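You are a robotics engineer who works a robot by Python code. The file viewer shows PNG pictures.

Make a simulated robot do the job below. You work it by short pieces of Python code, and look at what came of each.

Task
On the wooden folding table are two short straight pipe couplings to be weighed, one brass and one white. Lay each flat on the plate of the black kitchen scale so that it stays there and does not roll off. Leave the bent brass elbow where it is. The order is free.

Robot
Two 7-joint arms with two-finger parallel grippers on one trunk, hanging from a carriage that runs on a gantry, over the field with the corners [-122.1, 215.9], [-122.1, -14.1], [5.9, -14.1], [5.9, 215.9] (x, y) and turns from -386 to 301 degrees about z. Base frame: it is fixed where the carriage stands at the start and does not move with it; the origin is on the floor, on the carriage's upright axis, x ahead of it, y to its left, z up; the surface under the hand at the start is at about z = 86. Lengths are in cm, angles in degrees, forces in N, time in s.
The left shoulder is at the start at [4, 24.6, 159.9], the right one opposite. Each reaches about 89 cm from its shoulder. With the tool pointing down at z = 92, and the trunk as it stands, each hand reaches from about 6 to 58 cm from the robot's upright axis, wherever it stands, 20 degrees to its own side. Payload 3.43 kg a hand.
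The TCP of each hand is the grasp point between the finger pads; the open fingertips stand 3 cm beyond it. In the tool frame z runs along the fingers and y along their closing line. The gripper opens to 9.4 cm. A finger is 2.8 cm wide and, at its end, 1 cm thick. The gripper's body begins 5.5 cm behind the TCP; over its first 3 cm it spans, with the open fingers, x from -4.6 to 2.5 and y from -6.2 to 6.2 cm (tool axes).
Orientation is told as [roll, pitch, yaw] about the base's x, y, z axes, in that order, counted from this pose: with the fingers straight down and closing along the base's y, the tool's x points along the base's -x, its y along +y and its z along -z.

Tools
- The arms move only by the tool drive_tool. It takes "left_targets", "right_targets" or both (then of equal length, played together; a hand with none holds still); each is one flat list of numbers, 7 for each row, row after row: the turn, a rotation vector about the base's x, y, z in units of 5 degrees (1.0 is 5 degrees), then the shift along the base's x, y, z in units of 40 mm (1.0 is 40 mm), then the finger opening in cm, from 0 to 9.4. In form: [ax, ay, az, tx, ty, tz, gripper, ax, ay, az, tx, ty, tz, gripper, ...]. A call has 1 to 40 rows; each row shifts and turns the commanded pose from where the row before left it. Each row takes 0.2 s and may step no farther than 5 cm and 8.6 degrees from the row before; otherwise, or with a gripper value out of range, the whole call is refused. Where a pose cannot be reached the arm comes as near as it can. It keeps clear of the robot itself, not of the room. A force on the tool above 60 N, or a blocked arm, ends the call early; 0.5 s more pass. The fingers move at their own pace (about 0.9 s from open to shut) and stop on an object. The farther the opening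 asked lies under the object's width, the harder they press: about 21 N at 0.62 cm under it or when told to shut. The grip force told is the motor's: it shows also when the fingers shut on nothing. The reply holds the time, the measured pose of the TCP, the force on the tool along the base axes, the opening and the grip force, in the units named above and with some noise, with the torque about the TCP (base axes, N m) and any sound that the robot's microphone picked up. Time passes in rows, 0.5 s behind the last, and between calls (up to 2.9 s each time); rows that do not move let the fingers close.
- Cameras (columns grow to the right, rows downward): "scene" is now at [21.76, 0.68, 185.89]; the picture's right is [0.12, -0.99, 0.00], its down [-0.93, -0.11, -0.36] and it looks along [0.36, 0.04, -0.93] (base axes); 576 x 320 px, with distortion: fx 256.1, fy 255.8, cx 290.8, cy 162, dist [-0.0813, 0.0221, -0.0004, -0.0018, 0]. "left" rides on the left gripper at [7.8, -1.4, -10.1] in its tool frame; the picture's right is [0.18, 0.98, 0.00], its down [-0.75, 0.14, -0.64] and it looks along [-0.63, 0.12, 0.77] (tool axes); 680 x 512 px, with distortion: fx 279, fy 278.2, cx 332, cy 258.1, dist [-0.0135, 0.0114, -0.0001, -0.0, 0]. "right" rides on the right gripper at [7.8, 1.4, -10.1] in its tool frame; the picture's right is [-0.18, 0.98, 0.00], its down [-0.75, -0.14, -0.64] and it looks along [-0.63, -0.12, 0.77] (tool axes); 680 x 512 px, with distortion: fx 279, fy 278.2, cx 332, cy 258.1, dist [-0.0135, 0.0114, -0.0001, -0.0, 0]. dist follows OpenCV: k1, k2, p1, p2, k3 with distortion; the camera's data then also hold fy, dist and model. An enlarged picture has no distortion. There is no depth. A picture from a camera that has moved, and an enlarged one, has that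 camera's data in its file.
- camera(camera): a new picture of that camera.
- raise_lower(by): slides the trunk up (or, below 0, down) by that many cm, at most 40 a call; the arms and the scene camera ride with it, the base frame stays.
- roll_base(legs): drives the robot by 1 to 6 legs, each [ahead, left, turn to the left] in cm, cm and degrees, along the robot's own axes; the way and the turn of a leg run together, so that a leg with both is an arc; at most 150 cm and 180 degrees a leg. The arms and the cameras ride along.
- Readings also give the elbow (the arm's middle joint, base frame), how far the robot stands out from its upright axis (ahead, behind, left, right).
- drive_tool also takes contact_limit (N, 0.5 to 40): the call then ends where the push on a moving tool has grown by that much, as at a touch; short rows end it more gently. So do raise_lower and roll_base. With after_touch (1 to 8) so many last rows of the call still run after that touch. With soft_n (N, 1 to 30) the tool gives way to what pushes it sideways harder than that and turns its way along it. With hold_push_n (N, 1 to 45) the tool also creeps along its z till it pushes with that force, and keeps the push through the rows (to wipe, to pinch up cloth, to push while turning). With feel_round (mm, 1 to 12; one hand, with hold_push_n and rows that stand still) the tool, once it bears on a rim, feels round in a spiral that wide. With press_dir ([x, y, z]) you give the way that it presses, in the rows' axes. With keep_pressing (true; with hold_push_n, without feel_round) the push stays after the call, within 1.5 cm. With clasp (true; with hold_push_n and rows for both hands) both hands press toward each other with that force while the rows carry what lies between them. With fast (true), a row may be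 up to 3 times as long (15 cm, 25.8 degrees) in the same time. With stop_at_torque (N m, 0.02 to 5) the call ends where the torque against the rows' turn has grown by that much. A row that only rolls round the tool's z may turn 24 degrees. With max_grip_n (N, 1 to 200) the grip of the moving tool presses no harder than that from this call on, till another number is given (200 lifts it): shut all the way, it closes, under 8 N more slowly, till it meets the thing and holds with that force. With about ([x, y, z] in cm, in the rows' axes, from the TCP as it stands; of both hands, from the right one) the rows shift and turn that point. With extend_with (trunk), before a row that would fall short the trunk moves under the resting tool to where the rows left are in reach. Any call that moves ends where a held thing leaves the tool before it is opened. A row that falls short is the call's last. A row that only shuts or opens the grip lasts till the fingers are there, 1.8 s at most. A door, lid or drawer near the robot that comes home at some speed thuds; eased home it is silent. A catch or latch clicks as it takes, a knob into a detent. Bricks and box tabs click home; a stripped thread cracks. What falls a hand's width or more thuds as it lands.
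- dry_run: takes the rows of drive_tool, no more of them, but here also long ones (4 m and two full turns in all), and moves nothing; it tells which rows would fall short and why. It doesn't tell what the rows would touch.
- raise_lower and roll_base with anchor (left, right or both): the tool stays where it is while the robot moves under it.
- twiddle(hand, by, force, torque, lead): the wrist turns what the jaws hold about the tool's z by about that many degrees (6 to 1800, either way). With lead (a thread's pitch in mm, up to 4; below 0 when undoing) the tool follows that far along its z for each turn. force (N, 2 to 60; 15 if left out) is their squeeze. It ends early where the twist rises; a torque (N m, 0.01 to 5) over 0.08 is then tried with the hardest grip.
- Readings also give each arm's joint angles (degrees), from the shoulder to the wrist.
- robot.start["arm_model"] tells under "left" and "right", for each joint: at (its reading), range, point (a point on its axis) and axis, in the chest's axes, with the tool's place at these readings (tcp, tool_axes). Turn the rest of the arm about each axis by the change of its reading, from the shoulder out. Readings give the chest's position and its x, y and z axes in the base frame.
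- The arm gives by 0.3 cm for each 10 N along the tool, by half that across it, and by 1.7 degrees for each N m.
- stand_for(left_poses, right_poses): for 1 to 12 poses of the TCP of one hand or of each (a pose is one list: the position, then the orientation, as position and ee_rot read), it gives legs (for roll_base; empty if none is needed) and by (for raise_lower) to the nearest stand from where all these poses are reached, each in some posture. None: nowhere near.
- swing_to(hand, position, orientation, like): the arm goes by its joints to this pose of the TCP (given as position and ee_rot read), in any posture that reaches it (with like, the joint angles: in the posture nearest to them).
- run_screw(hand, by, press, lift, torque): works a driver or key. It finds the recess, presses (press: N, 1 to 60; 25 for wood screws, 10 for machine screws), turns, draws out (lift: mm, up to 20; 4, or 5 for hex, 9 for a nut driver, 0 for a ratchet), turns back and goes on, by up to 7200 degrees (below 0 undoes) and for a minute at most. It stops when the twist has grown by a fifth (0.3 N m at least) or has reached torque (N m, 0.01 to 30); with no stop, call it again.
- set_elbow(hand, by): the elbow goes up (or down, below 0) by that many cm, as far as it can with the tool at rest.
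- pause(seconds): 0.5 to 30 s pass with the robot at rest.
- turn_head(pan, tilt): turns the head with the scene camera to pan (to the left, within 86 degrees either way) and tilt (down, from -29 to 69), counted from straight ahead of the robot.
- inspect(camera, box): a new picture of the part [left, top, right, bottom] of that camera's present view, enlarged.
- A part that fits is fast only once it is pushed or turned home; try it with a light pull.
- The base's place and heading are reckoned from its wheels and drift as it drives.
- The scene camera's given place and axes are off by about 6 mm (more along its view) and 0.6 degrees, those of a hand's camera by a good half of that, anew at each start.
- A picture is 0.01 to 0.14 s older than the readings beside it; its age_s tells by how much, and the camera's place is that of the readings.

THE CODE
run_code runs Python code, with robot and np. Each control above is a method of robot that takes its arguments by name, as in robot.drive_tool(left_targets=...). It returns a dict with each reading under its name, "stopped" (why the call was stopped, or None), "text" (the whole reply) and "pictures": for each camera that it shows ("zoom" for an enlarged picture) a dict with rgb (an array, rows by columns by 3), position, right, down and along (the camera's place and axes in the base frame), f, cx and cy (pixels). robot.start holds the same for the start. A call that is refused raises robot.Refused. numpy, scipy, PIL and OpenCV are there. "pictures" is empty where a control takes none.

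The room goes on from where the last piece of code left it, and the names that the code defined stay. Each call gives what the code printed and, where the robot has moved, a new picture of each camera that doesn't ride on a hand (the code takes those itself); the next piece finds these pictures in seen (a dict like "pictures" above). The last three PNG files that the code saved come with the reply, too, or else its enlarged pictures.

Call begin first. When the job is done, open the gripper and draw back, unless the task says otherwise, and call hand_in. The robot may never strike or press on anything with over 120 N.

Request:
begin()

```text
The code runs in /workdir/runs/start0.
time: 0.0
left_position: [45.24, 22.03, 110.32]
left_ee_rot: [0.1, 0.0, -0.1]
left_contact_force: [-0.2, -0.7, 0.7]
left_ft_torque: [0.01, -0.04, -0.02]
left_gripper_width: 9.41
left_finger_force: 0.1
left_joint angles: [3.5, 0.0, -4.0, 96.2, 1.4, -99.7, 2.7]
left_elbow: [9.11, 24.12, 126.2]
right_position: [48.1, -17.56, 112.17]
right_ee_rot: [0.1, -0.1, -0.1]
right_contact_force: [-0.1, -0.6, 0.5]
right_ft_torque: [0.02, 0.01, 0.0]
right_gripper_width: 9.42
right_finger_force: 0.0
right_joint angles: [9.4, -1.3, -9.4, 92.3, 1.3, -101.8, 8.3]
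right_elbow: [12.49, -23.36, 126.99]
trunk travel left (down, up): [-75.2, 2.9]
robot x, y, heading: [0.36, 0.16, 0.2]
stands out: [52.7, 9.4, 30.4, 30.5]
chest position: [-0.0, 0.06, 159.87]
chest axes: [[1.0, 0.0, 0.0], [0.0, 1.0, 0.0], [0.0, 0.0, 1.0]]
head pan, tilt: [6.7, 68.8]
at 0 s; pictures: scene
```

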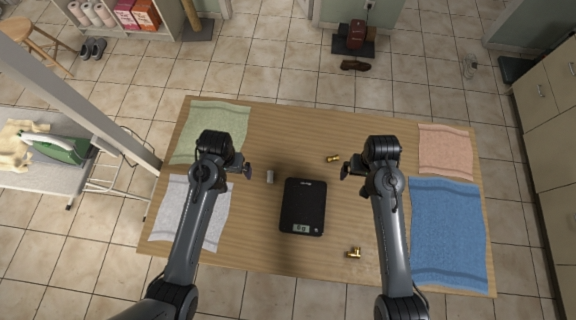

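```python
from PIL import Image
import json
print(robot.start.keys())
print({k:v for k,v in robot.start['pictures']['scene'].items() if k!='rgb'})
r=robot.inspect(camera='scene',box=[240,130,390,280])
print(r['text'])
print({k:v for k,v in r['pictures']['zoom'].items() if k!='rgb'})
Image.fromarray(r['pictures']['zoom']['rgb']).save('z0.png')
z0=r['pictures']['zoom']
L=robot.camera(camera='left'); R=robot.camera(camera='right')
Image.fromarray(L['pictures']['left']['rgb']).save('l.png')
Image.fromarray(R['pictures']['right']['rgb']).save('r.png')
print({k:v for k,v in L['pictures']['left'].items() if k!='rgb'})
print({k:v for k,v in R['pictures']['right'].items() if k!='rgb'})
```

```text
dict_keys(['stopped', 'text', 'time', 'left_position', 'left_ee_rot', 'left_contact_force', 'left_ft_torque', 'left_gripper_width', 'left_finger_force', 'left_joint angles', 'left_elbow', 'right_position', 'right_ee_rot', 'right_contact_force', 'right_ft_torque', 'right_gripper_width', 'right_finger_force', 'right_joint angles', 'right_elbow', 'trunk travel left (down, up)', 'robot x, y, heading', 'stands out', 'chest position', 'chest axes', 'head pan, tilt', 'pictures', 'arm_model'])
{'position': array([ 21.76,   0.68, 185.89]), 'right': array([ 0.1159, -0.9933,  0.    ]), 'down': array([-0.9258, -0.108 , -0.3624]), 'along': array([ 0.3599,  0.042 , -0.932 ]), 'f': 256.1, 'cx': 290.8, 'cy': 162.0, 'fy': 255.8, 'dist': array([-0.0813,  0.0221, -0.0004, -0.0018,  0.    ]), 'model': 'radial', 'age_s': 0.026}
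2.07 times; it has an f, cx and cy of its own
{'position': array([ 21.76,   0.68, 185.89]), 'right': array([ 0.1159, -0.9933,  0.    ]), 'down': array([-0.9258, -0.108 , -0.3624]), 'along': array([ 0.3599,  0.042 , -0.932 ]), 'f': 531.1, 'cx': 235.3, 'cy': 67.3, 'age_s': 0.026}
{'position': array([ 37.53,  20.53, 120.42]), 'right': array([-1.849e-01,  9.828e-01, -7.000e-04]), 'down': array([0.7527, 0.142 , 0.6428]), 'along': array([ 0.6318,  0.1183, -0.7661]), 'f': 279.0, 'cx': 332.0, 'cy': 258.1, 'fy': 278.2, 'dist': array([-0.0135,  0.0114, -0.0001, -0.    ,  0.    ]), 'model': 'radial', 'age_s': 0.045}
{'position': array([ 40.35, -16.03, 122.26]), 'right': array([ 0.1838,  0.9829, -0.001 ]), 'down': array([ 0.7533, -0.1403,  0.6425]), 'along': array([ 0.6315, -0.1189, -0.7663]), 'f': 279.0, 'cx': 332.0, 'cy': 258.1, 'fy': 278.2, 'dist': array([-0.0135,  0.0114, -0.0001, -0.    ,  0.    ]), 'model': 'radial', 'age_s': 0.031}
at 0 s; pictures: z0.png, l.png, r.png
```

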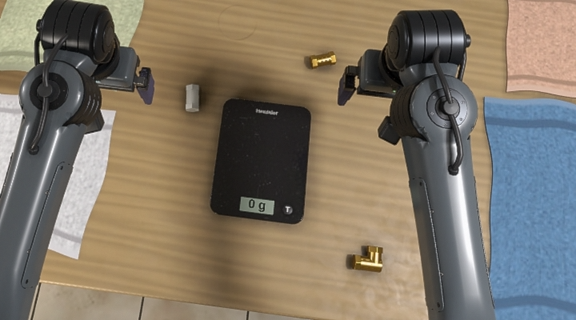

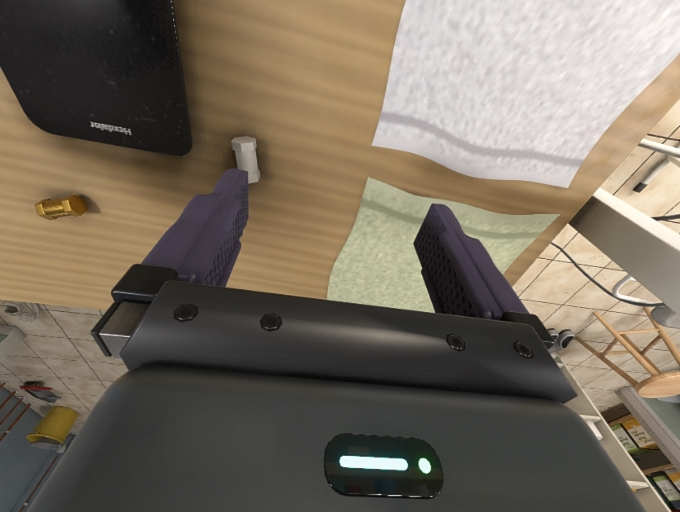

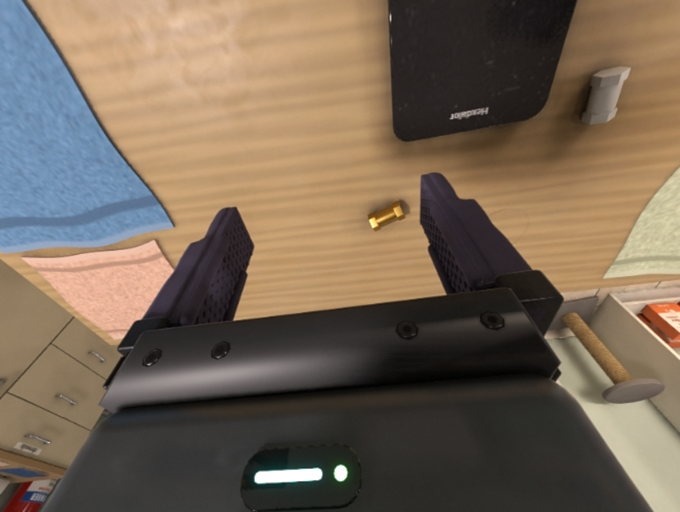

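```python
def meta(p): return {k:v for k,v in p.items() if k!='rgb'}
def zoom(cam,box,name):
    r=robot.inspect(camera=cam,box=box); p=r['pictures']['zoom']
    Image.fromarray(p['rgb']).save(name); print(name,p['rgb'].shape,meta(p)); return p
zl_w=zoom('left',[205,125,290,195],'a.png')
zr_w=zoom('right',[560,55,655,135],'b.png')
zr_b=zoom('right',[345,183,430,247],'c.png')
```

```text
a.png (513, 680, 3) {'position': array([ 37.53,  20.53, 120.42]), 'right': array([-1.849e-01,  9.828e-01, -7.000e-04]), 'down': array([0.7527, 0.142 , 0.6428]), 'along': array([ 0.6318,  0.1183, -0.7661]), 'f': 2027.7, 'cx': 955.8, 'cy': 973.3, 'age_s': 0.045}
b.png (513, 680, 3) {'position': array([ 40.35, -16.03, 122.26]), 'right': array([ 0.1838,  0.9829, -0.001 ]), 'down': array([ 0.7533, -0.1403,  0.6425]), 'along': array([ 0.6315, -0.1189, -0.7663]), 'f': 1770.8, 'cx': -1402.5, 'cy': 1292.0, 'age_s': 0.031}
c.png (513, 680, 3) {'position': array([ 40.35, -16.03, 122.26]), 'right': array([ 0.1838,  0.9829, -0.001 ]), 'down': array([ 0.7533, -0.1403,  0.6425]), 'along': array([ 0.6315, -0.1189, -0.7663]), 'f': 2226.5, 'cx': -104.0, 'cy': 602.0, 'age_s': 0.031}
at 0 s; pictures: a.png, b.png, c.png
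```

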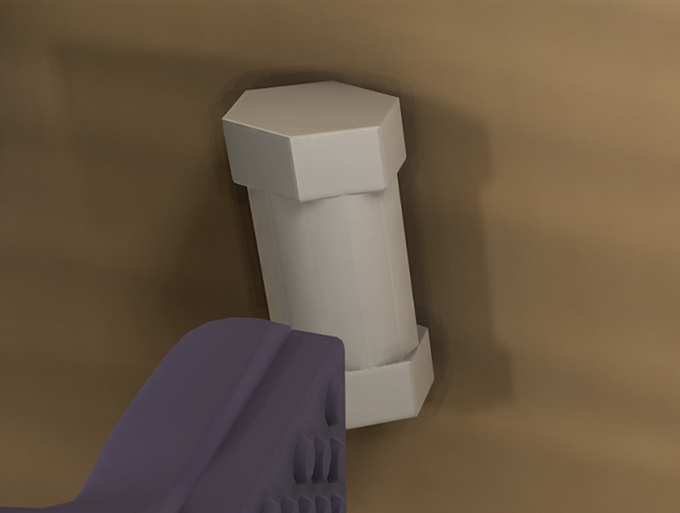

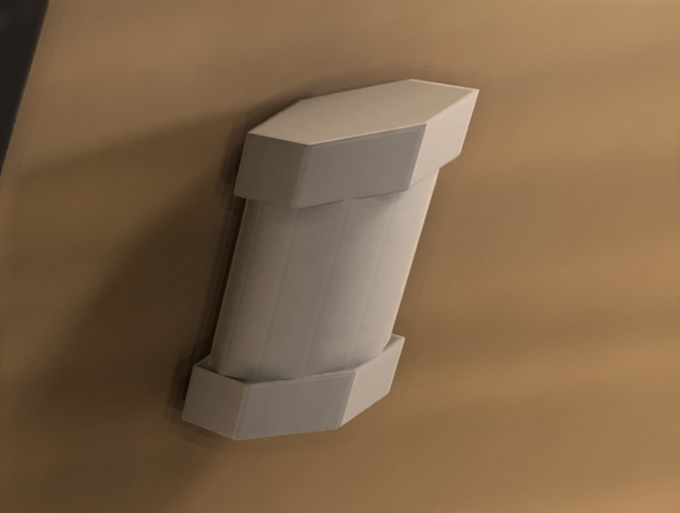

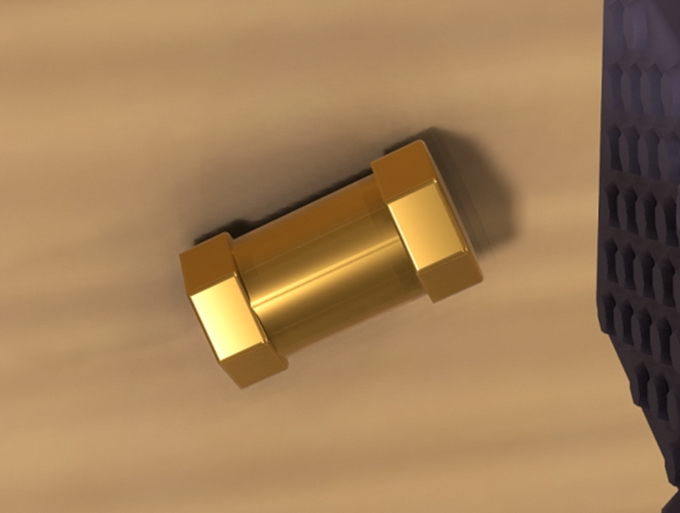

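```python
import cv2
def ray(p,u,v):
    if 'dist' in p:
        K=np.array([[p['f'],0,p['cx']],[0,p['fy'],p['cy']],[0,0,1.]])
        x,y=cv2.undistortPoints(np.array([[[u,v]]],float),K,np.array(p['dist'],float))[0,0]
    else:
        x,y=(u-p['cx'])/p['f'],(v-p['cy'])/p['f']
    d=x*p['right']+y*p['down']+p['along']; return np.array(p['position']),d/np.linalg.norm(d)
def tri(*obs):
    A=np.zeros((3,3));b=np.zeros(3);rs=[ray(*o) for o in obs]
    for o,d in rs:
        M=np.eye(3)-np.outer(d,d);A+=M;b+=M@o
    X=np.linalg.solve(A,b)
    return X.round(2),[round(float(np.linalg.norm(np.cross(X-o,d))),2) for o,d in rs]
def onz(p,u,v,z):
    o,d=ray(p,u,v); return (o+d*(z-o[2])/d[2]).round(2)
def proj(p,X):
    d=np.array(X)-p['position']; x=d@p['right']/(d@p['along']); y=d@p['down']/(d@p['along'])
    if 'dist' in p:
        k1,k2,p1,p2,k3=p['dist']; r2=x*x+y*y; s=1+k1*r2+k2*r2*r2
        x,y=x*s+2*p1*x*y+p2*(r2+2*x*x),y*s+p1*(r2+2*y*y)+2*p2*x*y
    return np.array([p['cx']+p['f']*x,p['cy']+p.get('fy',p['f'])*y])
a=[(223,120),(246,90),(333,81),(399,98),(380,127),(290,137)]
b=[(248,132),(302,99),(413,79),(479,90),(425,124),(309,145)]
for s in range(6):
    print(s,[tri((zl_w,*a[i]),(zr_w,*b[(i+s)%6])) for i in range(6)])
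l0=L['pictures']['left'];r0=R['pictures']['right']
print('brass',tri((l0,60,207),(r0,386,215),(z0,321,60)),tri((l0,60,207),(r0,386,215)))
print('logo',tri((l0,111,128),(r0,469,114),(z0,267,112)),tri((l0,111,128),(r0,469,114)))
```

```text
0 [(array([49.85, 10.81, 86.47]), [0.18, 0.18]), (array([49.33, 11.27, 86.74]), [0.07, 0.07]), (array([49.08, 12.69, 86.99]), [0.15, 0.15]), (array([49.28, 13.73, 87.06]), [0.29, 0.29]), (array([49.81, 13.36, 86.74]), [0.21, 0.21]), (array([50.09, 11.87, 86.46]), [0.02, 0.02])]
1 [(array([49.45, 11.01, 87.19]), [0.3, 0.3]), (array([48.88, 11.69, 88.27]), [0.02, 0.02]), (array([48.96, 12.92, 87.99]), [0.36, 0.36]), (array([49.66, 13.59, 86.38]), [0.44, 0.44]), (array([50.35, 12.99, 84.96]), [0.12, 0.12]), (array([50.21, 11.61, 85.45]), [0.27, 0.27])]
2 [(array([49.01, 11.44, 88.67]), [0.2, 0.2]), (array([48.78, 11.94, 89.19]), [0.23, 0.23]), (array([49.33, 12.77, 87.35]), [0.51, 0.51]), (array([50.2 , 13.22, 84.57]), [0.36, 0.36]), (array([50.48, 12.75, 83.86]), [0.13, 0.13]), (array([49.79, 11.79, 86.21]), [0.39, 0.39])]
3 [(array([48.91, 11.7 , 89.56]), [0.01, 0.01]), (array([49.14, 11.77, 88.6 ]), [0.37, 0.37]), (array([49.84, 12.37, 85.64]), [0.44, 0.44]), (array([50.33, 12.99, 83.44]), [0.12, 0.12]), (array([50.04, 12.92, 84.69]), [0.26, 0.26]), (array([49.32, 12.2 , 87.78]), [0.29, 0.29])]
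4 [(array([49.27, 11.53, 88.98]), [0.14, 0.14]), (array([49.62, 11.34, 87.01]), [0.29, 0.29]), (array([49.96, 12.12, 84.56]), [0.2, 0.2]), (array([49.9 , 13.15, 84.27]), [0.02, 0.02]), (array([49.54, 13.28, 86.39]), [0.16, 0.16]), (array([49.21, 12.44, 88.72]), [0.07, 0.07])]
5 [(array([49.75, 11.09, 87.43]), [0.06, 0.06]), (array([49.72, 11.07, 86.02]), [0.06, 0.06]), (array([49.54, 12.3 , 85.35]), [0.06, 0.06]), (array([49.4 , 13.51, 86.01]), [0.07, 0.07]), (array([49.42, 13.51, 87.41]), [0.07, 0.07]), (array([49.58, 12.29, 88.09]), [0.07, 0.07])]
brass (array([ 63.08, -12.07,  87.03]), [0.2, 0.33, 0.49]) (array([ 62.86, -12.22,  87.03]), [0.11, 0.11])
logo (array([50.97, -2.08, 87.33]), [0.23, 0.13, 0.36]) (array([50.79, -2.11, 87.3 ]), [0.05, 0.05])
at 0 s; pictures: none, as the robot has not moved
```

```python
s0=robot.start['pictures']['scene']
for n,(u,v) in dict(tl=(223,98),tr=(311,107),br=(304,224),bl=(209,214),disp=(257,206),btn=(289,210),logo=(267,112)).items(): print(n,onz(z0,u,v,87.3))
for n,(u,v) in dict(tl=(185,96),tr=(479,126),br=(496,296),bl=(137,252)).items(): print('table',n,onz(s0,u,v,85.4))
print('elbow',onz(z0,369,260,86.5))
print('white far end', onz(zr_w,355,371,88.09),onz(zr_w,425,124,88.09),onz(zr_w,340,429,88.09),onz(zl_w,290,137,88.09))
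for uv in [(191,295),(221,360),(389,204),(419,271),(437,179),(467,249),(237,276),(266,340)]: print(onz(zr_b,*uv,87.6))
zs=zoom('scene',[270,165,340,245],'a.png')
print(robot.stand_for(right_poses=[[63,-12.2,88.6,0,0,-70],[63,-12.2,100,0,0,-70],[43,-5,90,0,0,0]],left_poses=[[52,12.6,88.6,0,0,8],[43,0,90,0,0,0],[43,0,100,0,0,0]])['text'])
```

```text
tl [53.18  6.76 87.3 ]
tr [ 53.34 -10.39  87.3 ]
br [ 31.41 -10.55  87.3 ]
bl [31.16  6.54 87.3 ]
disp [33.56 -1.89 87.3 ]
btn [33.53 -7.7  87.3 ]
logo [51.35 -2.02 87.3 ]
table tl [88.29 59.19 85.4 ]
table tr [ 88.69 -80.18  85.4 ]
table br [ 16.5  -76.46  85.4 ]
table bl [17.08 59.17 85.4 ]
elbow [ 26.73 -22.43  86.5 ]
white far end [53.45 12.81 88.09] [49.65 12.31 88.09] [54.43 12.96 88.09] [49.51 12.28 88.09]
[ 62.73 -14.79  87.6 ]
[ 64.24 -14.38  87.6 ]
[ 61.49 -11.16  87.6 ]
[ 62.97 -10.69  87.6 ]
[ 61.14 -10.31  87.6 ]
[62.67 -9.83 87.6 ]
[ 62.48 -13.93  87.6 ]
[ 63.95 -13.52  87.6 ]
a.png (320, 576, 3) {'position': array([ 21.76,   0.68, 185.89]), 'right': array([ 0.1159, -0.9933,  0.    ]), 'down': array([-0.9258, -0.108 , -0.3624]), 'along': array([ 0.3599,  0.042 , -0.932 ]), 'f': 1010.1, 'cx': 230.9, 'cy': -11.9, 'age_s': 0.026}
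legs: [[0.0, 0.0, 15.0]]
by: -50.0
at 0 s; pictures: scene, a.png
```

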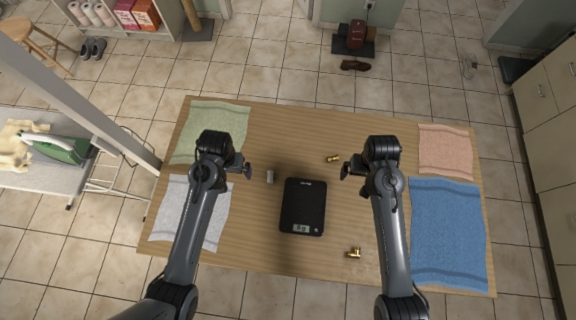

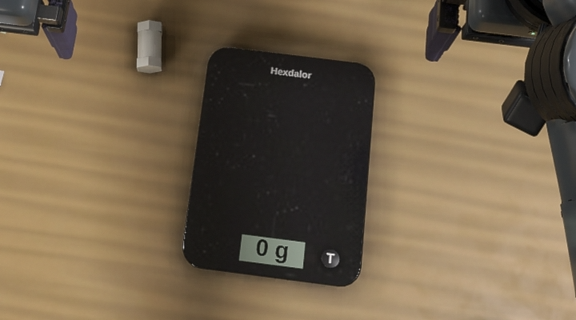

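```python
from scipy.spatial.transform import Rotation as Rot
state={'last':robot.start}
def upd(r):
    if 'left_position' in r: state['last']=r
    return r
def pose(h):
    r=state['last']; return np.array(r[h+'_position'],float),np.array(r[h+'_ee_rot'],float)
def RR(e): return Rot.from_euler('xyz',e,degrees=True)
grip={'left':9.4,'right':9.4}
def rows_to(h,pos,rot,g=None,step=2.5,astep=6,start=None,hold=0):
    p,e=pose(h) if start is None else start
    d=np.array(pos,float)-p; rv=(RR(rot)*RR(e).inv()).as_rotvec(degrees=True)
    n=int(max(1,np.ceil(np.linalg.norm(d)/step),np.ceil(np.linalg.norm(rv)/astep)))
    g=grip[h] if g is None else g
    rows=[]
    for i in range(n): rows+=list(rv/n/5)+list(d/n/4)+[g]
    for i in range(hold): rows+=[0]*6+[g]
    return [float(x) for x in rows]
def show(r,h):
    print('t',r['time'],'stopped',r['stopped'],{k[len(h)+1:]:r[k] for k in r if k.startswith(h+'_')})
def go(h,pos,rot,g=None,step=2.5,astep=6,hold=0,**kw):
    rows=rows_to(h,pos,rot,g,step,astep,hold=hold)
    r=upd(robot.drive_tool(**{h+'_targets':rows},**kw))
    if g is not None: grip[h]=g
    show(r,h); return r
def dry(h,*poses):
    st=pose(h); rows=[]
    for p,e in poses:
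        rows+=rows_to(h,p,e,start=st,step=5,astep=8.5); st=(np.array(p,float),np.array(e,float))
    print(robot.dry_run(**{h+'_targets':rows})['text'])
dry('left',([52,12.6,98],[0,0,8]),([52,12.6,88.7],[0,0,8]),([52,12.6,98],[0,0,8]),([44,1.5,98],[0,0,0]),([44,1.5,90.5],[0,0,0]))
dry('right',([62.9,-12.3,98],[0,0,-70]),([62.9,-12.3,88.7],[0,0,-70]))
dry('right',([62.9,-12.3,98],[0,0,20]),([62.9,-12.3,88.7],[0,0,20]))
print(robot.start['arm_model']['right'])
```

```text
left hand would fall short: row 6 (row 6: the arm is stretched; short by 2.2 cm and 0.0 degrees; another posture of the arm reaches the last pose; with extend_with the robot looks for a place from which the rows are in reach)
right hand would fall short: row 8, 9, 10, 11 (row 8: the arm is stretched; short by 1.2 cm and 4.0 degrees; the last pose is in reach with the trunk moved by -30.0 cm; with extend_with the robot looks for a place from which the rows are in reach)
right hand would fall short: row 5, 6, 7 (row 5: the arm is stretched; short by 3.7 cm and 3.0 degrees; the last pose is in reach with the trunk moved by -30.0 cm; with extend_with the robot looks for a place from which the rows are in reach)
{'at': [9.41, -1.31, -9.44, 92.28, 1.28, -101.78, 8.28], 'range': [[-66.0, 170.0], [-23.0, 147.0], [-147.0, 147.0], [2.0, 144.0], [-84.0, 84.0], [-115.0, 115.0], [-172.0, 172.0]], 'point': [[4.0, -17.32, 0.0], [4.0, -24.62, 0.0], [5.66, -24.39, -10.02], [12.58, -23.33, -32.9], [40.53, -18.63, -30.18], [48.1, -17.52, -28.59], [48.1, -17.52, -34.09]], 'axis': [[0.0, -1.0, 0.0], [-0.9865, 0.0, -0.1635], [0.1635, 0.0229, -0.9863], [0.1655, -0.9862, 0.0046], [0.202, 0.0294, -0.9789], [0.1439, -0.9896, 0.0], [0.0, 0.0, -1.0]], 'slides': [False, False, False, False, False, False, False], 'tcp': [48.11, -17.52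, -47.59], 'tool_axes': [[-1.0, 0.0, 0.0], [0.0, 1.0, 0.0], [0.0, 0.0, -1.0]]}
at 0 s; pictures: scene
```

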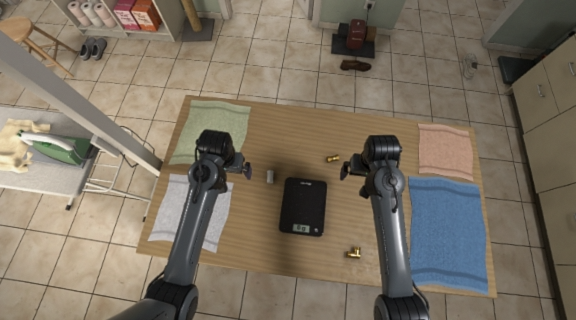

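```python
r=upd(robot.raise_lower(by=-10)); print(r['text'])
dry('left',([52,12.6,98],[0,0,8]),([52,12.6,88.7],[0,0,8]),([52,12.6,98],[0,0,8]),([44,1.5,98],[0,0,0]),([44,1.5,90.5],[0,0,0]))
go('left',[52,12.6,97],[0,0,8],g=6.0,hold=2)
def cam(c,name):
    p=robot.camera(camera=c)['pictures'][c]; Image.fromarray(p['rgb']).save(name); return p
l1=cam('left','a.png'); print(meta(l1)); c=proj(l1,[52,12.6,86.7]); print(c)
zl1=zoom('left',[int(c[0]-60),int(c[1]-45),int(c[0]+60),int(c[1]+45)],'b.png')
```

```text
time: 1.8
left_position: [45.34, 22.06, 100.43]
left_ee_rot: [0.1, 0.0, -0.1]
left_contact_force: [-0.7, 0.0, -0.4]
left_ft_torque: [0.03, 0.03, 0.0]
left_gripper_width: 9.41
left_finger_force: 0.0
left_joint angles: [3.5, 0.0, -4.1, 96.2, 1.7, -99.7, 2.5]
left_elbow: [9.18, 24.45, 116.36]
right_position: [48.07, -17.55, 102.43]
right_ee_rot: [0.1, -0.1, -0.1]
right_contact_force: [-0.4, 0.2, 0.3]
right_ft_torque: [-0.02, 0.01, 0.0]
right_gripper_width: 9.42
right_finger_force: 0.0
right_joint angles: [9.4, -1.3, -9.4, 92.2, 1.2, -101.7, 8.3]
right_elbow: [12.75, -23.31, 117.12]
trunk travel left (down, up): [-65.2, 12.9]
robot x, y, heading: [0.36, 0.16, 0.2]
stands out: [52.7, 9.4, 30.4, 30.5]
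chest position: [-0.01, 0.0, 149.98]
chest axes: [[1.0, 0.0, 0.0], [0.0, 1.0, 0.0], [0.0, 0.0, 1.0]]
head pan, tilt: [6.7, 68.8]
every row is in reach
t 3.5 stopped None {'position': [51.82, 12.63, 97.28], 'ee_rot': [-0.1, 0.0, 8.0], 'contact_force': [-0.8, -0.3, -0.3], 'mean force': [0.27, 0.16, -0.32], 'ft_torque': [0.03, 0.02, 0.0], 'gripper_width': 5.95, 'finger_force': 0.2, 'joint angles': [17.2, -4.6, -14.7, 73.1, 7.9, -90.9, 15.5], 'elbow': [16.92, 21.21, 118.66]}
{'position': array([ 44.44,   9.97, 107.29]), 'right': array([-3.189e-01,  9.478e-01, -8.000e-04]), 'down': array([0.7267, 0.245 , 0.6419]), 'along': array([ 0.6086,  0.2041, -0.7668]), 'f': 279.0, 'cx': 332.0, 'cy': 258.1, 'fy': 278.2, 'dist': array([-0.0135,  0.0114, -0.0001, -0.    ,  0.    ]), 'model': 'radial', 'age_s': 0.038}
[333.30887696 164.11760513]
b.png (513, 680, 3) {'position': array([ 44.44,   9.97, 107.29]), 'right': array([-3.189e-01,  9.478e-01, -8.000e-04]), 'down': array([0.7267, 0.245 , 0.6419]), 'along': array([ 0.6086,  0.2041, -0.7668]), 'f': 1576.5, 'cx': 334.1, 'cy': 791.0, 'age_s': 0.038}
at 4 s; pictures: scene, a.png, b.png
```

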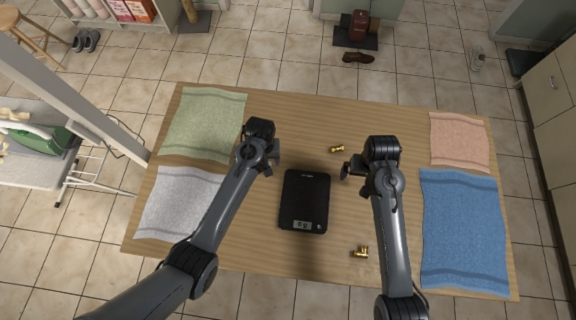

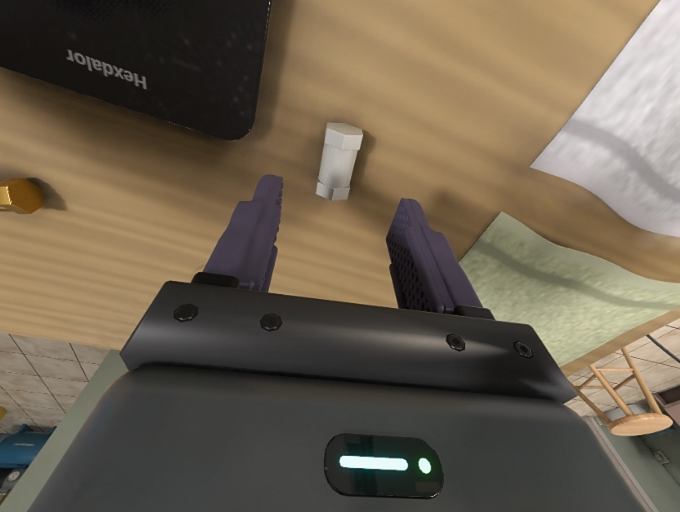

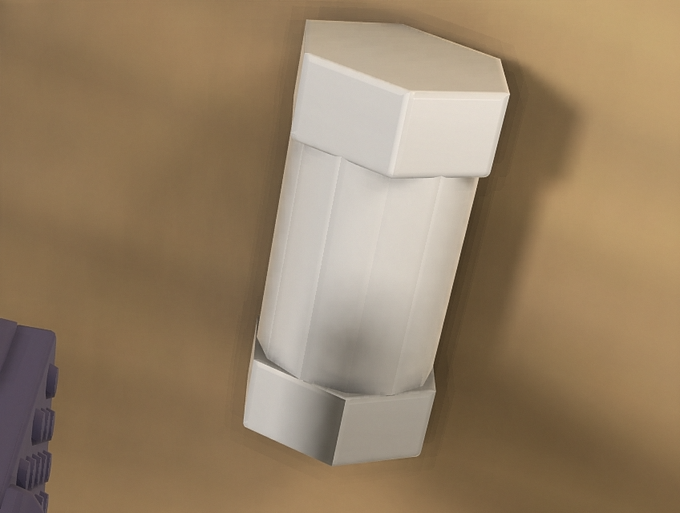

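```python
c1=[(304,52),(306,19),(403,24),(500,58),(509,94),(411,91)]
for i in range(6):
    print(tri((zl_w,*a[i]),(zr_w,*b[(i+5)%6]),(zl1,*c1[i])),tri((zl_w,*a[i]),(zl1,*c1[i])))
print('far',tri((zr_w,340,429),(zl1,333,465)),tri((zr_w,237,440),(zl1,244,426)),tri((zl_w,417,416),(zl1,422,456)))
print(onz(zl1,411,91,88.1),onz(zl1,333,465,88.1))
for uv in [(304,52),(509,94),(244,426),(422,456)]: print(onz(zl1,*uv,87.4))
zs1=zoom('left',[170,20,300,160],'a.png')
zs2=zoom('left',[40,35,170,110],'b.png')
```

```text
(array([49.68, 11.17, 87.4 ]), [0.09, 0.14, 0.19]) (array([49.41, 11.26, 88.07]), [0.04, 0.04])
(array([49.66, 11.16, 85.99]), [0.09, 0.14, 0.19]) (array([49.38, 11.26, 86.72]), [0.03, 0.03])
(array([49.48, 12.39, 85.33]), [0.09, 0.14, 0.2]) (array([49.21, 12.46, 86.07]), [0.03, 0.03])
(array([49.32, 13.61, 86.01]), [0.1, 0.17, 0.21]) (array([49.05, 13.65, 86.72]), [0.03, 0.03])
(array([49.35, 13.61, 87.41]), [0.1, 0.16, 0.21]) (array([49.07, 13.65, 88.1 ]), [0.03, 0.03])
(array([49.52, 12.39, 88.08]), [0.11, 0.16, 0.21]) (array([49.21, 12.46, 88.82]), [0.03, 0.03])
far (array([54.55, 13.33, 87.62]), [0.07, 0.07]) (array([54.66, 12.04, 87.03]), [0.06, 0.06]) (array([53.71, 14.31, 88.18]), [0.03, 0.03])
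[49.37 12.55 88.1 ] [54.22 13.23 88.1 ]
[49.55 11.3  87.4 ]
[49.21 13.77 87.4 ]
[54.4 12.  87.4]
[54.05 14.48 87.4 ]
a.png (513, 680, 3) {'position': array([ 44.44,   9.97, 107.29]), 'right': array([-3.189e-01,  9.478e-01, -8.000e-04]), 'down': array([0.7267, 0.245 , 0.6419]), 'along': array([ 0.6086,  0.2041, -0.7668]), 'f': 1015.0, 'cx': 693.9, 'cy': 871.6, 'age_s': 0.038}
b.png (513, 680, 3) {'position': array([ 44.44,   9.97, 107.29]), 'right': array([-3.189e-01,  9.478e-01, -8.000e-04]), 'down': array([0.7267, 0.245 , 0.6419]), 'along': array([ 0.6086,  0.2041, -0.7668]), 'f': 1473.2, 'cx': 1537.3, 'cy': 1239.3, 'age_s': 0.038}
at 4 s; pictures: a.png, b.png
```

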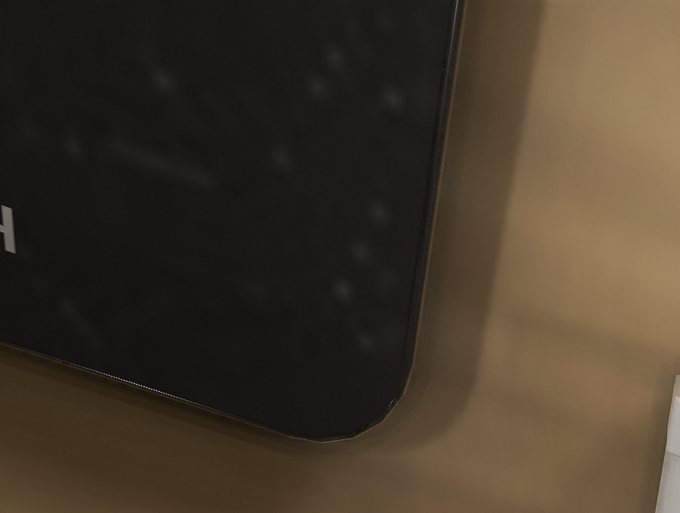

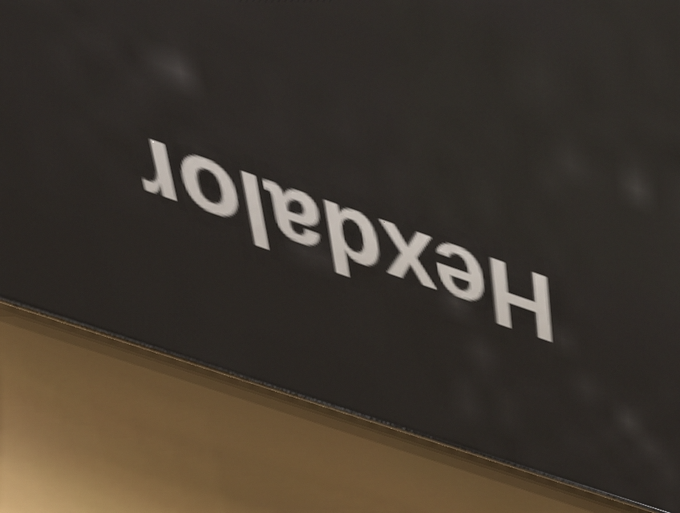

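```python
go('left',[51.7,12.83,92],[0,0,8],g=5.0,step=1.5,hold=2)
l2=cam('left','a.png'); c=proj(l2,[51.7,12.8,87]); print(c)
zl2=zoom('left',[int(c[0]-100),int(c[1]-75),int(c[0]+100),int(c[1]+75)],'b.png')
```

```text
t 4.8 stopped None {'position': [51.73, 12.69, 91.63], 'ee_rot': [-0.1, 0.0, 8.0], 'contact_force': [-0.4, -0.7, 0.2], 'mean force': [0.17, 0.13, -0.08], 'ft_torque': [-0.02, 0.0, -0.01], 'gripper_width': 4.98, 'finger_force': 0.1, 'joint angles': [18.3, -5.6, -13.0, 62.5, 7.0, -81.5, 15.1], 'elbow': [16.91, 20.69, 118.95]}
[333.19271381 200.0392697 ]
b.png (513, 680, 3) {'position': array([ 44.27,  10.25, 101.68]), 'right': array([-0.321 ,  0.9471, -0.0027]), 'down': array([0.7256, 0.2477, 0.6421]), 'along': array([ 0.6087,  0.2041, -0.7667]), 'f': 945.3, 'cx': 336.5, 'cy': 454.7, 'age_s': 0.049}
at 5 s; pictures: scene, a.png, b.png
```

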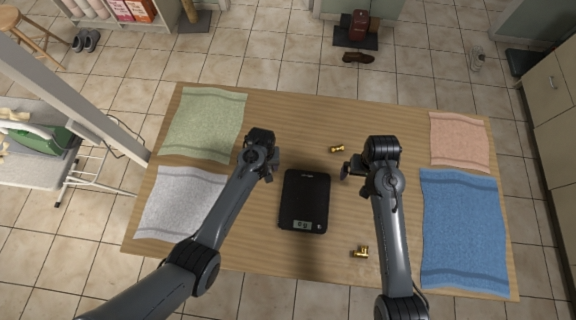

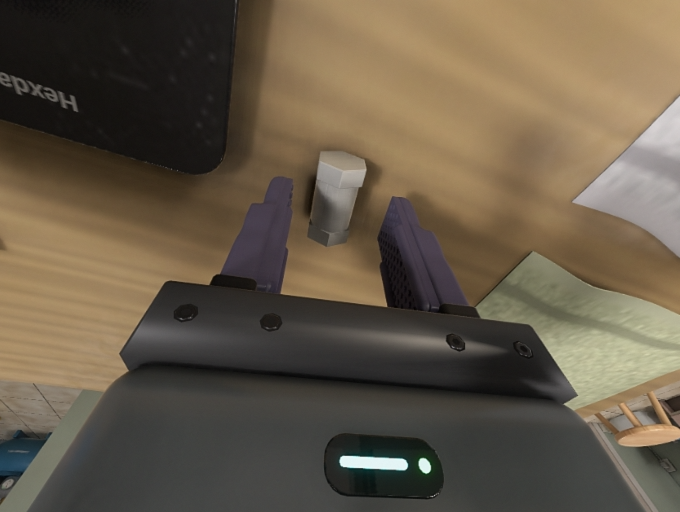

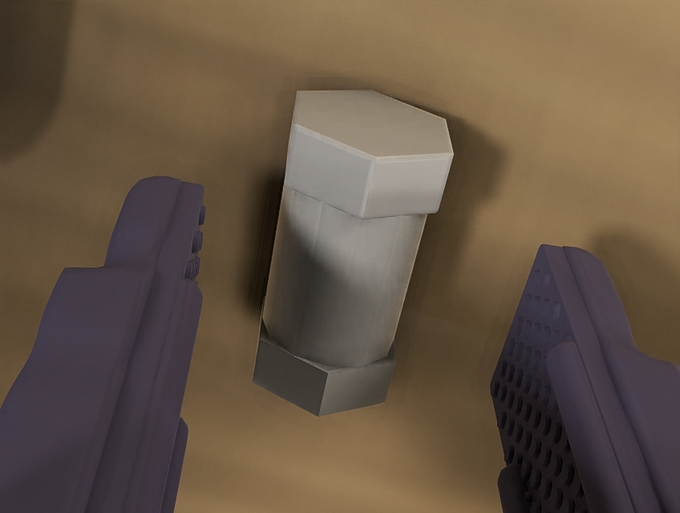

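```python
c2=[(293,123),(296,90),(371,89),(446,119),(453,153),(374,156)]
for i in range(6):
    print(tri((zl_w,*a[i]),(zl1,*c1[i]),(zl2,*c2[i])),tri((zl1,*c1[i]),(zl2,*c2[i])))
print(tri((zl1,333,465),(zl2,319,416)))
for z in (88.1,88.5,88.8): print(z,onz(zl2,374,156,z),onz(zl2,319,416,z))
r=upd(robot.pause(seconds=0.5)); show(r,'left')
```

```text
(array([49.4 , 11.26, 88.03]), [0.06, 0.02, 0.05]) (array([49.46, 11.28, 87.71]), [0.01, 0.01])
(array([49.37, 11.26, 86.69]), [0.04, 0.01, 0.04]) (array([49.44, 11.27, 86.36]), [0.0, 0.0])
(array([49.2 , 12.46, 86.03]), [0.05, 0.0, 0.05]) (array([49.3 , 12.52, 85.54]), [0.0, 0.0])
(array([49.03, 13.65, 86.71]), [0.05, 0.01, 0.04]) (array([49.06, 13.69, 86.49]), [0.01, 0.01])
(array([49.05, 13.65, 88.06]), [0.05, 0.0, 0.05]) (array([49.15, 13.73, 87.65]), [0.01, 0.01])
(array([49.22, 12.45, 88.73]), [0.05, 0.02, 0.05]) (array([49.32, 12.51, 88.32]), [0.01, 0.01])
(array([54.06, 13.19, 88.41]), [0.01, 0.01])
88.1 [49.41 12.54 88.1 ] [54.29 13.27 88.1 ]
88.5 [49.25 12.47 88.5 ] [53.99 13.18 88.5 ]
88.8 [49.14 12.42 88.8 ] [53.77 13.12 88.8 ]
t 5.3 stopped None {'position': [51.71, 12.71, 91.62], 'ee_rot': [-0.1, 0.0, 8.0], 'contact_force': [-0.5, 0.5, -0.5], 'mean force': [0.1, -0.05, -0.25], 'ft_torque': [0.01, 0.02, 0.0], 'gripper_width': 4.98, 'finger_force': 0.0, 'joint angles': [18.2, -5.6, -13.0, 62.6, 7.0, -81.5, 15.1], 'elbow': [16.91, 20.69, 118.95]}
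at 5 s; pictures: scene
```

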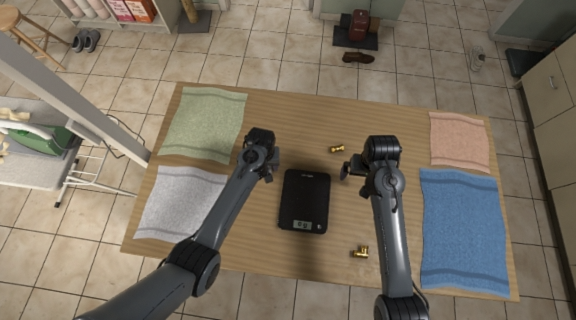

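```python
go('left',[51.62,12.83,89.8],[0,0,8.2],step=0.6,hold=1,contact_limit=4)
r=go('left',[51.62,12.83,88.2],[0,0,8.2],step=0.1,contact_limit=2.5)
print(r['text'])
l3=cam('left','a.png')
```

```text
t 6.5 stopped None {'position': [51.75, 12.82, 89.73], 'ee_rot': [-0.1, 0.0, 8.0], 'contact_force': [0.1, -0.4, -1.0], 'ft_torque': [-0.01, 0.0, -0.01], 'gripper_width': 4.98, 'finger_force': 0.0, 'joint angles': [19.1, -5.9, -12.3, 58.4, 6.6, -78.2, 15.1], 'elbow': [18.01, 20.36, 118.92]}
t 8.9 stopped stopped in row 9 (left hand): the force on the tool changed by as much as was asked; the commanded pose now lies on the row's line, as far along as the tool got {'position': [51.6, 12.88, 89.01], 'ee_rot': [-0.1, 0.0, 8.4], 'contact_force': [-0.2, 0.2, 1.4], 'ft_torque': [0.0, -0.03, -0.01], 'gripper_width': 4.98, 'finger_force': 0.0, 'joint angles': [19.3, -6.1, -12.2, 56.6, 6.8, -76.7, 15.4], 'elbow': [18.1, 20.43, 119.41]}
time: 8.9
left_position: [51.6, 12.88, 89.01]
left_ee_rot: [-0.1, 0.0, 8.4]
left_contact_force: [-0.2, 0.2, 1.4]
left_ft_torque: [0.0, -0.03, -0.01]
left_gripper_width: 4.98
left_finger_force: 0.0
left_joint angles: [19.3, -6.1, -12.2, 56.6, 6.8, -76.7, 15.4]
left_elbow: [18.1, 20.43, 119.41]
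right_position: [48.05, -17.55, 102.39]
right_ee_rot: [0.1, -0.1, -0.1]
right_contact_force: [0.2, 0.4, -1.1]
right_ft_torque: [0.0, 0.02, -0.03]
right_gripper_width: 9.42
right_finger_force: 0.0
right_joint angles: [9.4, -1.3, -9.4, 92.2, 1.2, -101.7, 8.3]
right_elbow: [12.75, -23.31, 117.12]
left joints allow a turn about the tool's z of: [340.0, -50.0]
trunk travel left (down, up): [-65.3, 12.8]
robot x, y, heading: [0.36, 0.16, 0.2]
stands out: [56.4, 9.4, 30.9, 30.5]
chest position: [-0.01, 0.0, 149.97]
chest axes: [[1.0, 0.0, 0.0], [0.0, 1.0, 0.0], [0.0, 0.0, 1.0]]
head pan, tilt: [6.7, 68.8]
stopped in row 9 (left hand): the force on the tool changed by as much as was asked; the commanded pose now lies on the row's line, as far along as the tool got
at 9 s; pictures: scene, a.png
```

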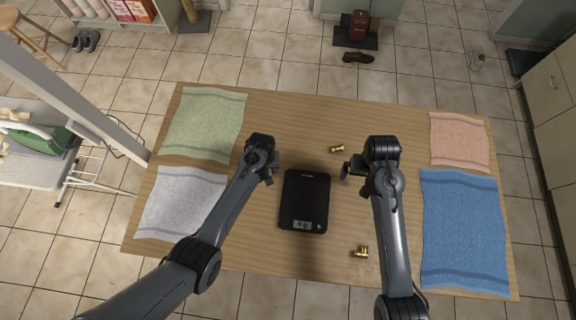

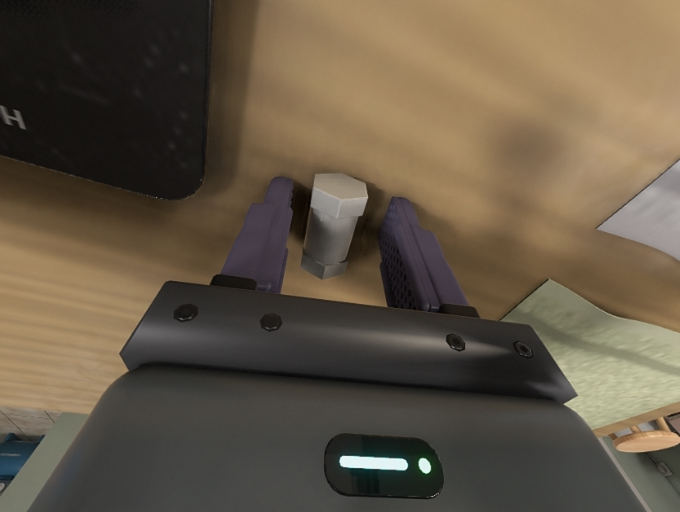

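```python
def rel(h,d=(0,0,0),g=None,n=1,hold=0,rv=(0,0,0),**kw):
    g=grip[h] if g is None else g
    rows=([x/n/5 for x in rv]+[x/n/4 for x in d]+[g])*n+([0]*6+[g])*hold
    r=upd(robot.drive_tool(**{h+'_targets':[float(x) for x in rows]},**kw)); grip[h]=g; show(r,h); return r
rel('left',(0,0,0.4),n=1,hold=1)
rel('left',g=3.2,hold=1)
rel('left',g=0,hold=4,max_grip_n=10)
l4=cam('left','a.png')
zl4=zoom('left',[235,150,435,300],'b.png')
```

```text
t 9.3 stopped None {'position': [51.63, 12.75, 89.44], 'ee_rot': [-0.1, 0.0, 8.4], 'contact_force': [0.3, 0.4, 0.6], 'ft_torque': [0.0, 0.02, 0.0], 'gripper_width': 4.98, 'finger_force': 0.1, 'joint angles': [19.0, -6.1, -12.3, 57.8, 6.9, -77.6, 15.4], 'elbow': [17.83, 20.04, 119.34]}
t 10.7 stopped None {'position': [51.63, 12.75, 89.41], 'ee_rot': [0.2, -0.1, 8.5], 'contact_force': [-0.6, 1.4, -0.6], 'mean force': [-0.01, -0.07, 0.07], 'ft_torque': [-0.01, -0.02, 0.0], 'gripper_width': 3.2, 'finger_force': 0.1, 'joint angles': [19.2, -6.0, -12.7, 57.6, 7.1, -77.6, 15.5], 'elbow': [17.83, 20.04, 119.34]}
t 12.5 stopped None {'position': [51.63, 12.75, 89.42], 'ee_rot': [0.2, -0.1, 8.5], 'contact_force': [-0.4, 0.2, -0.3], 'mean force': [-0.26, -0.06, 0.01], 'ft_torque': [-0.01, 0.0, -0.01], 'gripper_width': 2.65, 'finger_force': 10.5, 'joint angles': [19.2, -6.0, -12.7, 57.6, 7.1, -77.6, 15.5], 'elbow': [17.83, 20.04, 119.34]}
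b.png (513, 680, 3) {'position': array([44.17, 10.25, 99.38]), 'right': array([-0.3243,  0.9459,  0.0037]), 'down': array([0.7254, 0.2461, 0.6428]), 'along': array([ 0.6071,  0.2112, -0.766 ]), 'f': 946.0, 'cx': 329.6, 'cy': 369.4, 'age_s': 0.04}
at 13 s; pictures: scene, a.png, b.png
```

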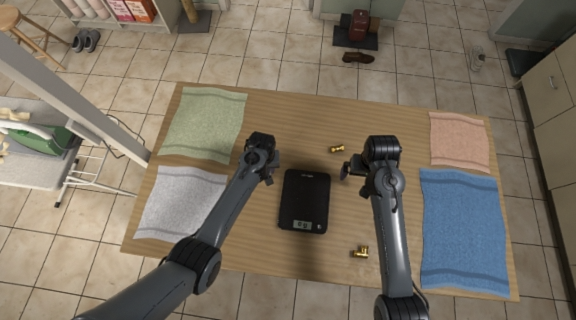

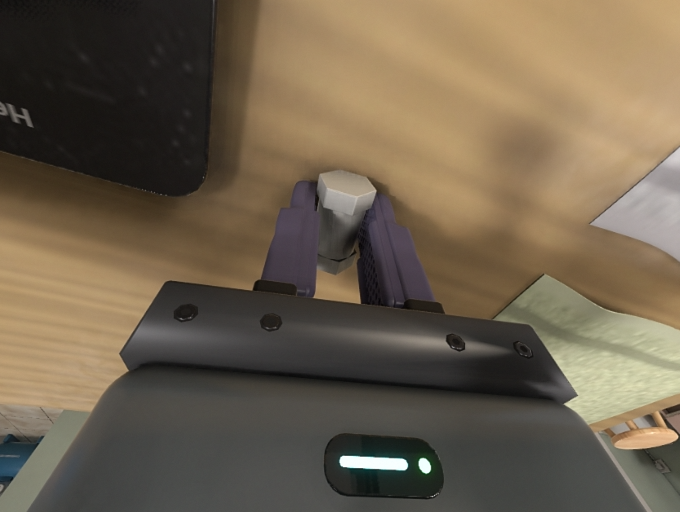

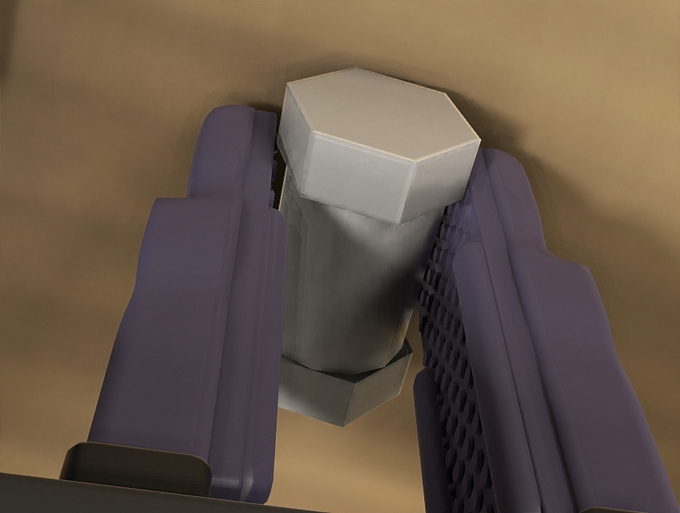

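```python
rel('left',(0,0,6),n=5,hold=1)
l5=cam('left','a.png')
go('left',[44.5,1.0,95],[0,0,0],step=1.5,hold=2)
l6=cam('left','b.png')
zl6=zoom('left',[235,150,435,300],'c.png')
```

```text
t 14.1 stopped None {'position': [51.56, 13.04, 95.51], 'ee_rot': [0.2, -0.1, 8.5], 'contact_force': [0.2, 0.0, 0.0], 'ft_torque': [0.01, -0.02, 0.0], 'gripper_width': 2.65, 'finger_force': 10.5, 'joint angles': [16.8, -4.5, -14.4, 71.0, 8.2, -88.6, 15.3], 'elbow': [16.7, 21.21, 118.53]}
t 16.5 stopped None {'position': [44.56, 0.91, 95.09], 'ee_rot': [-0.1, 0.1, -0.1], 'contact_force': [-0.8, 0.0, -0.9], 'mean force': [-0.6, -0.58, 0.11], 'ft_torque': [-0.01, -0.02, 0.01], 'gripper_width': 2.65, 'finger_force': 10.3, 'joint angles': [11.4, -7.4, -31.0, 75.4, 10.9, -89.0, 20.8], 'elbow': [13.19, 18.8, 117.61]}
c.png (513, 680, 3) {'position': array([ 36.76,  -0.44, 105.11]), 'right': array([-0.1828,  0.9831, -0.0018]), 'down': array([0.7547, 0.1414, 0.6406]), 'along': array([ 0.6301,  0.1157, -0.7678]), 'f': 946.0, 'cx': 329.6, 'cy': 369.4, 'age_s': 0.035}
at 17 s; pictures: scene, a.png, b.png, c.png
```

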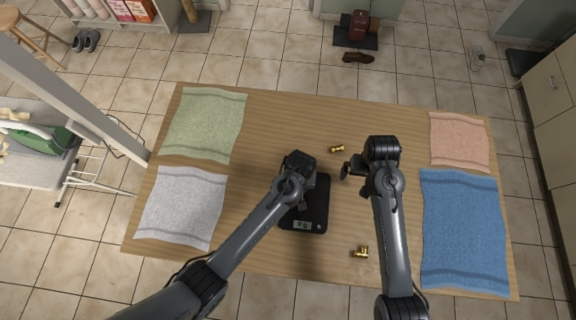

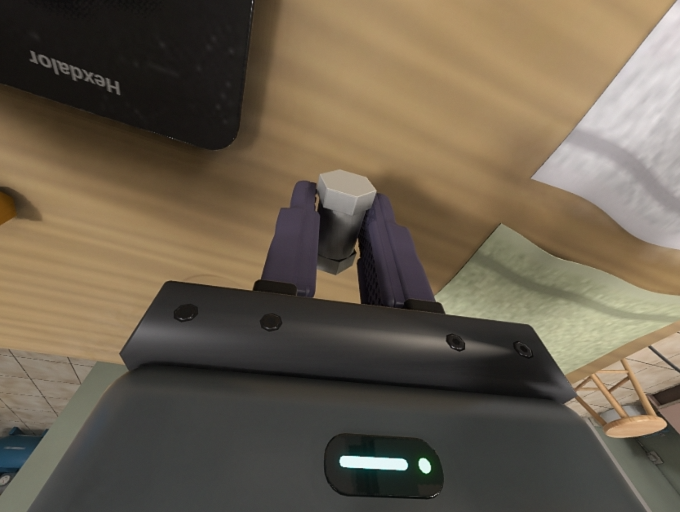

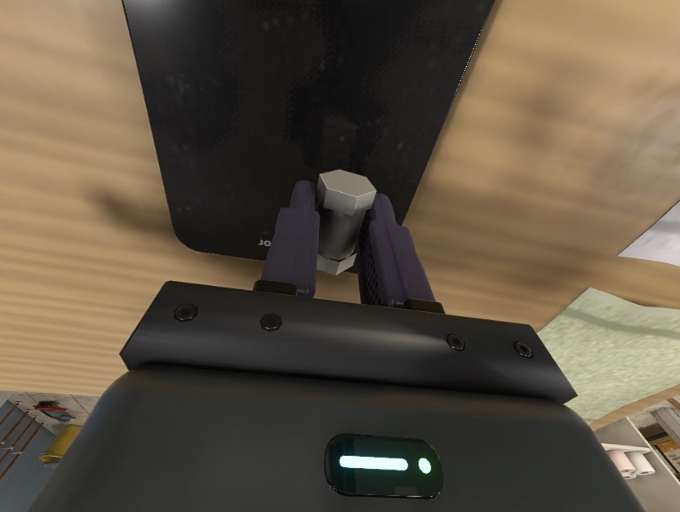

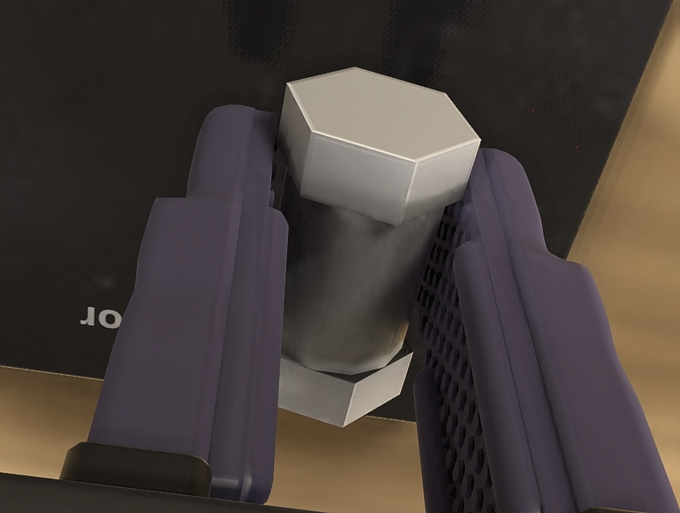

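```python
for uv in [(122,0),(175,232),(497,0),(405,222),(230,256)]: print(onz(l6,*uv,87.9))
print('H',tri((zs2,552,341),(l5,120,95)),tri((zs2,552,341),(l2,78,112),(l5,120,95),(l4,33,128)))
go('left',[41.2,-1.8,93],[0,0,0],step=1.0,hold=2,contact_limit=4)
l7=cam('left','a.png')
zs=zoom('scene',[270,165,340,245],'b.png')
```

```text
[37.64 -9.97 87.9 ]
[50.54 -9.86 87.9 ]
[34.52  6.7  87.9 ]
[46.55  6.73 87.9 ]
[52.17 -5.91 87.9 ]
H (array([50.74,  0.23, 87.88]), [0.06, 0.06]) (array([50.91,  0.09, 87.55]), [0.01, 0.05, 0.13, 0.08])
t 19.0 stopped None {'position': [41.21, -1.86, 92.88], 'ee_rot': [-0.1, 0.1, 0.0], 'contact_force': [-0.3, 0.3, -0.8], 'mean force': [0.1, 0.06, -0.08], 'ft_torque': [0.01, 0.01, 0.0], 'gripper_width': 2.65, 'finger_force': 10.1, 'joint angles': [8.9, -7.8, -35.8, 74.3, 12.8, -86.0, 23.8], 'elbow': [11.63, 17.8, 117.37]}
b.png (320, 576, 3) {'position': array([ 21.76,   0.68, 175.96]), 'right': array([ 0.1159, -0.9933,  0.    ]), 'down': array([-0.9257, -0.108 , -0.3624]), 'along': array([ 0.36 ,  0.042, -0.932]), 'f': 1010.1, 'cx': 230.9, 'cy': -11.9, 'age_s': 0.046}
at 19 s; pictures: scene, a.png, b.png
```

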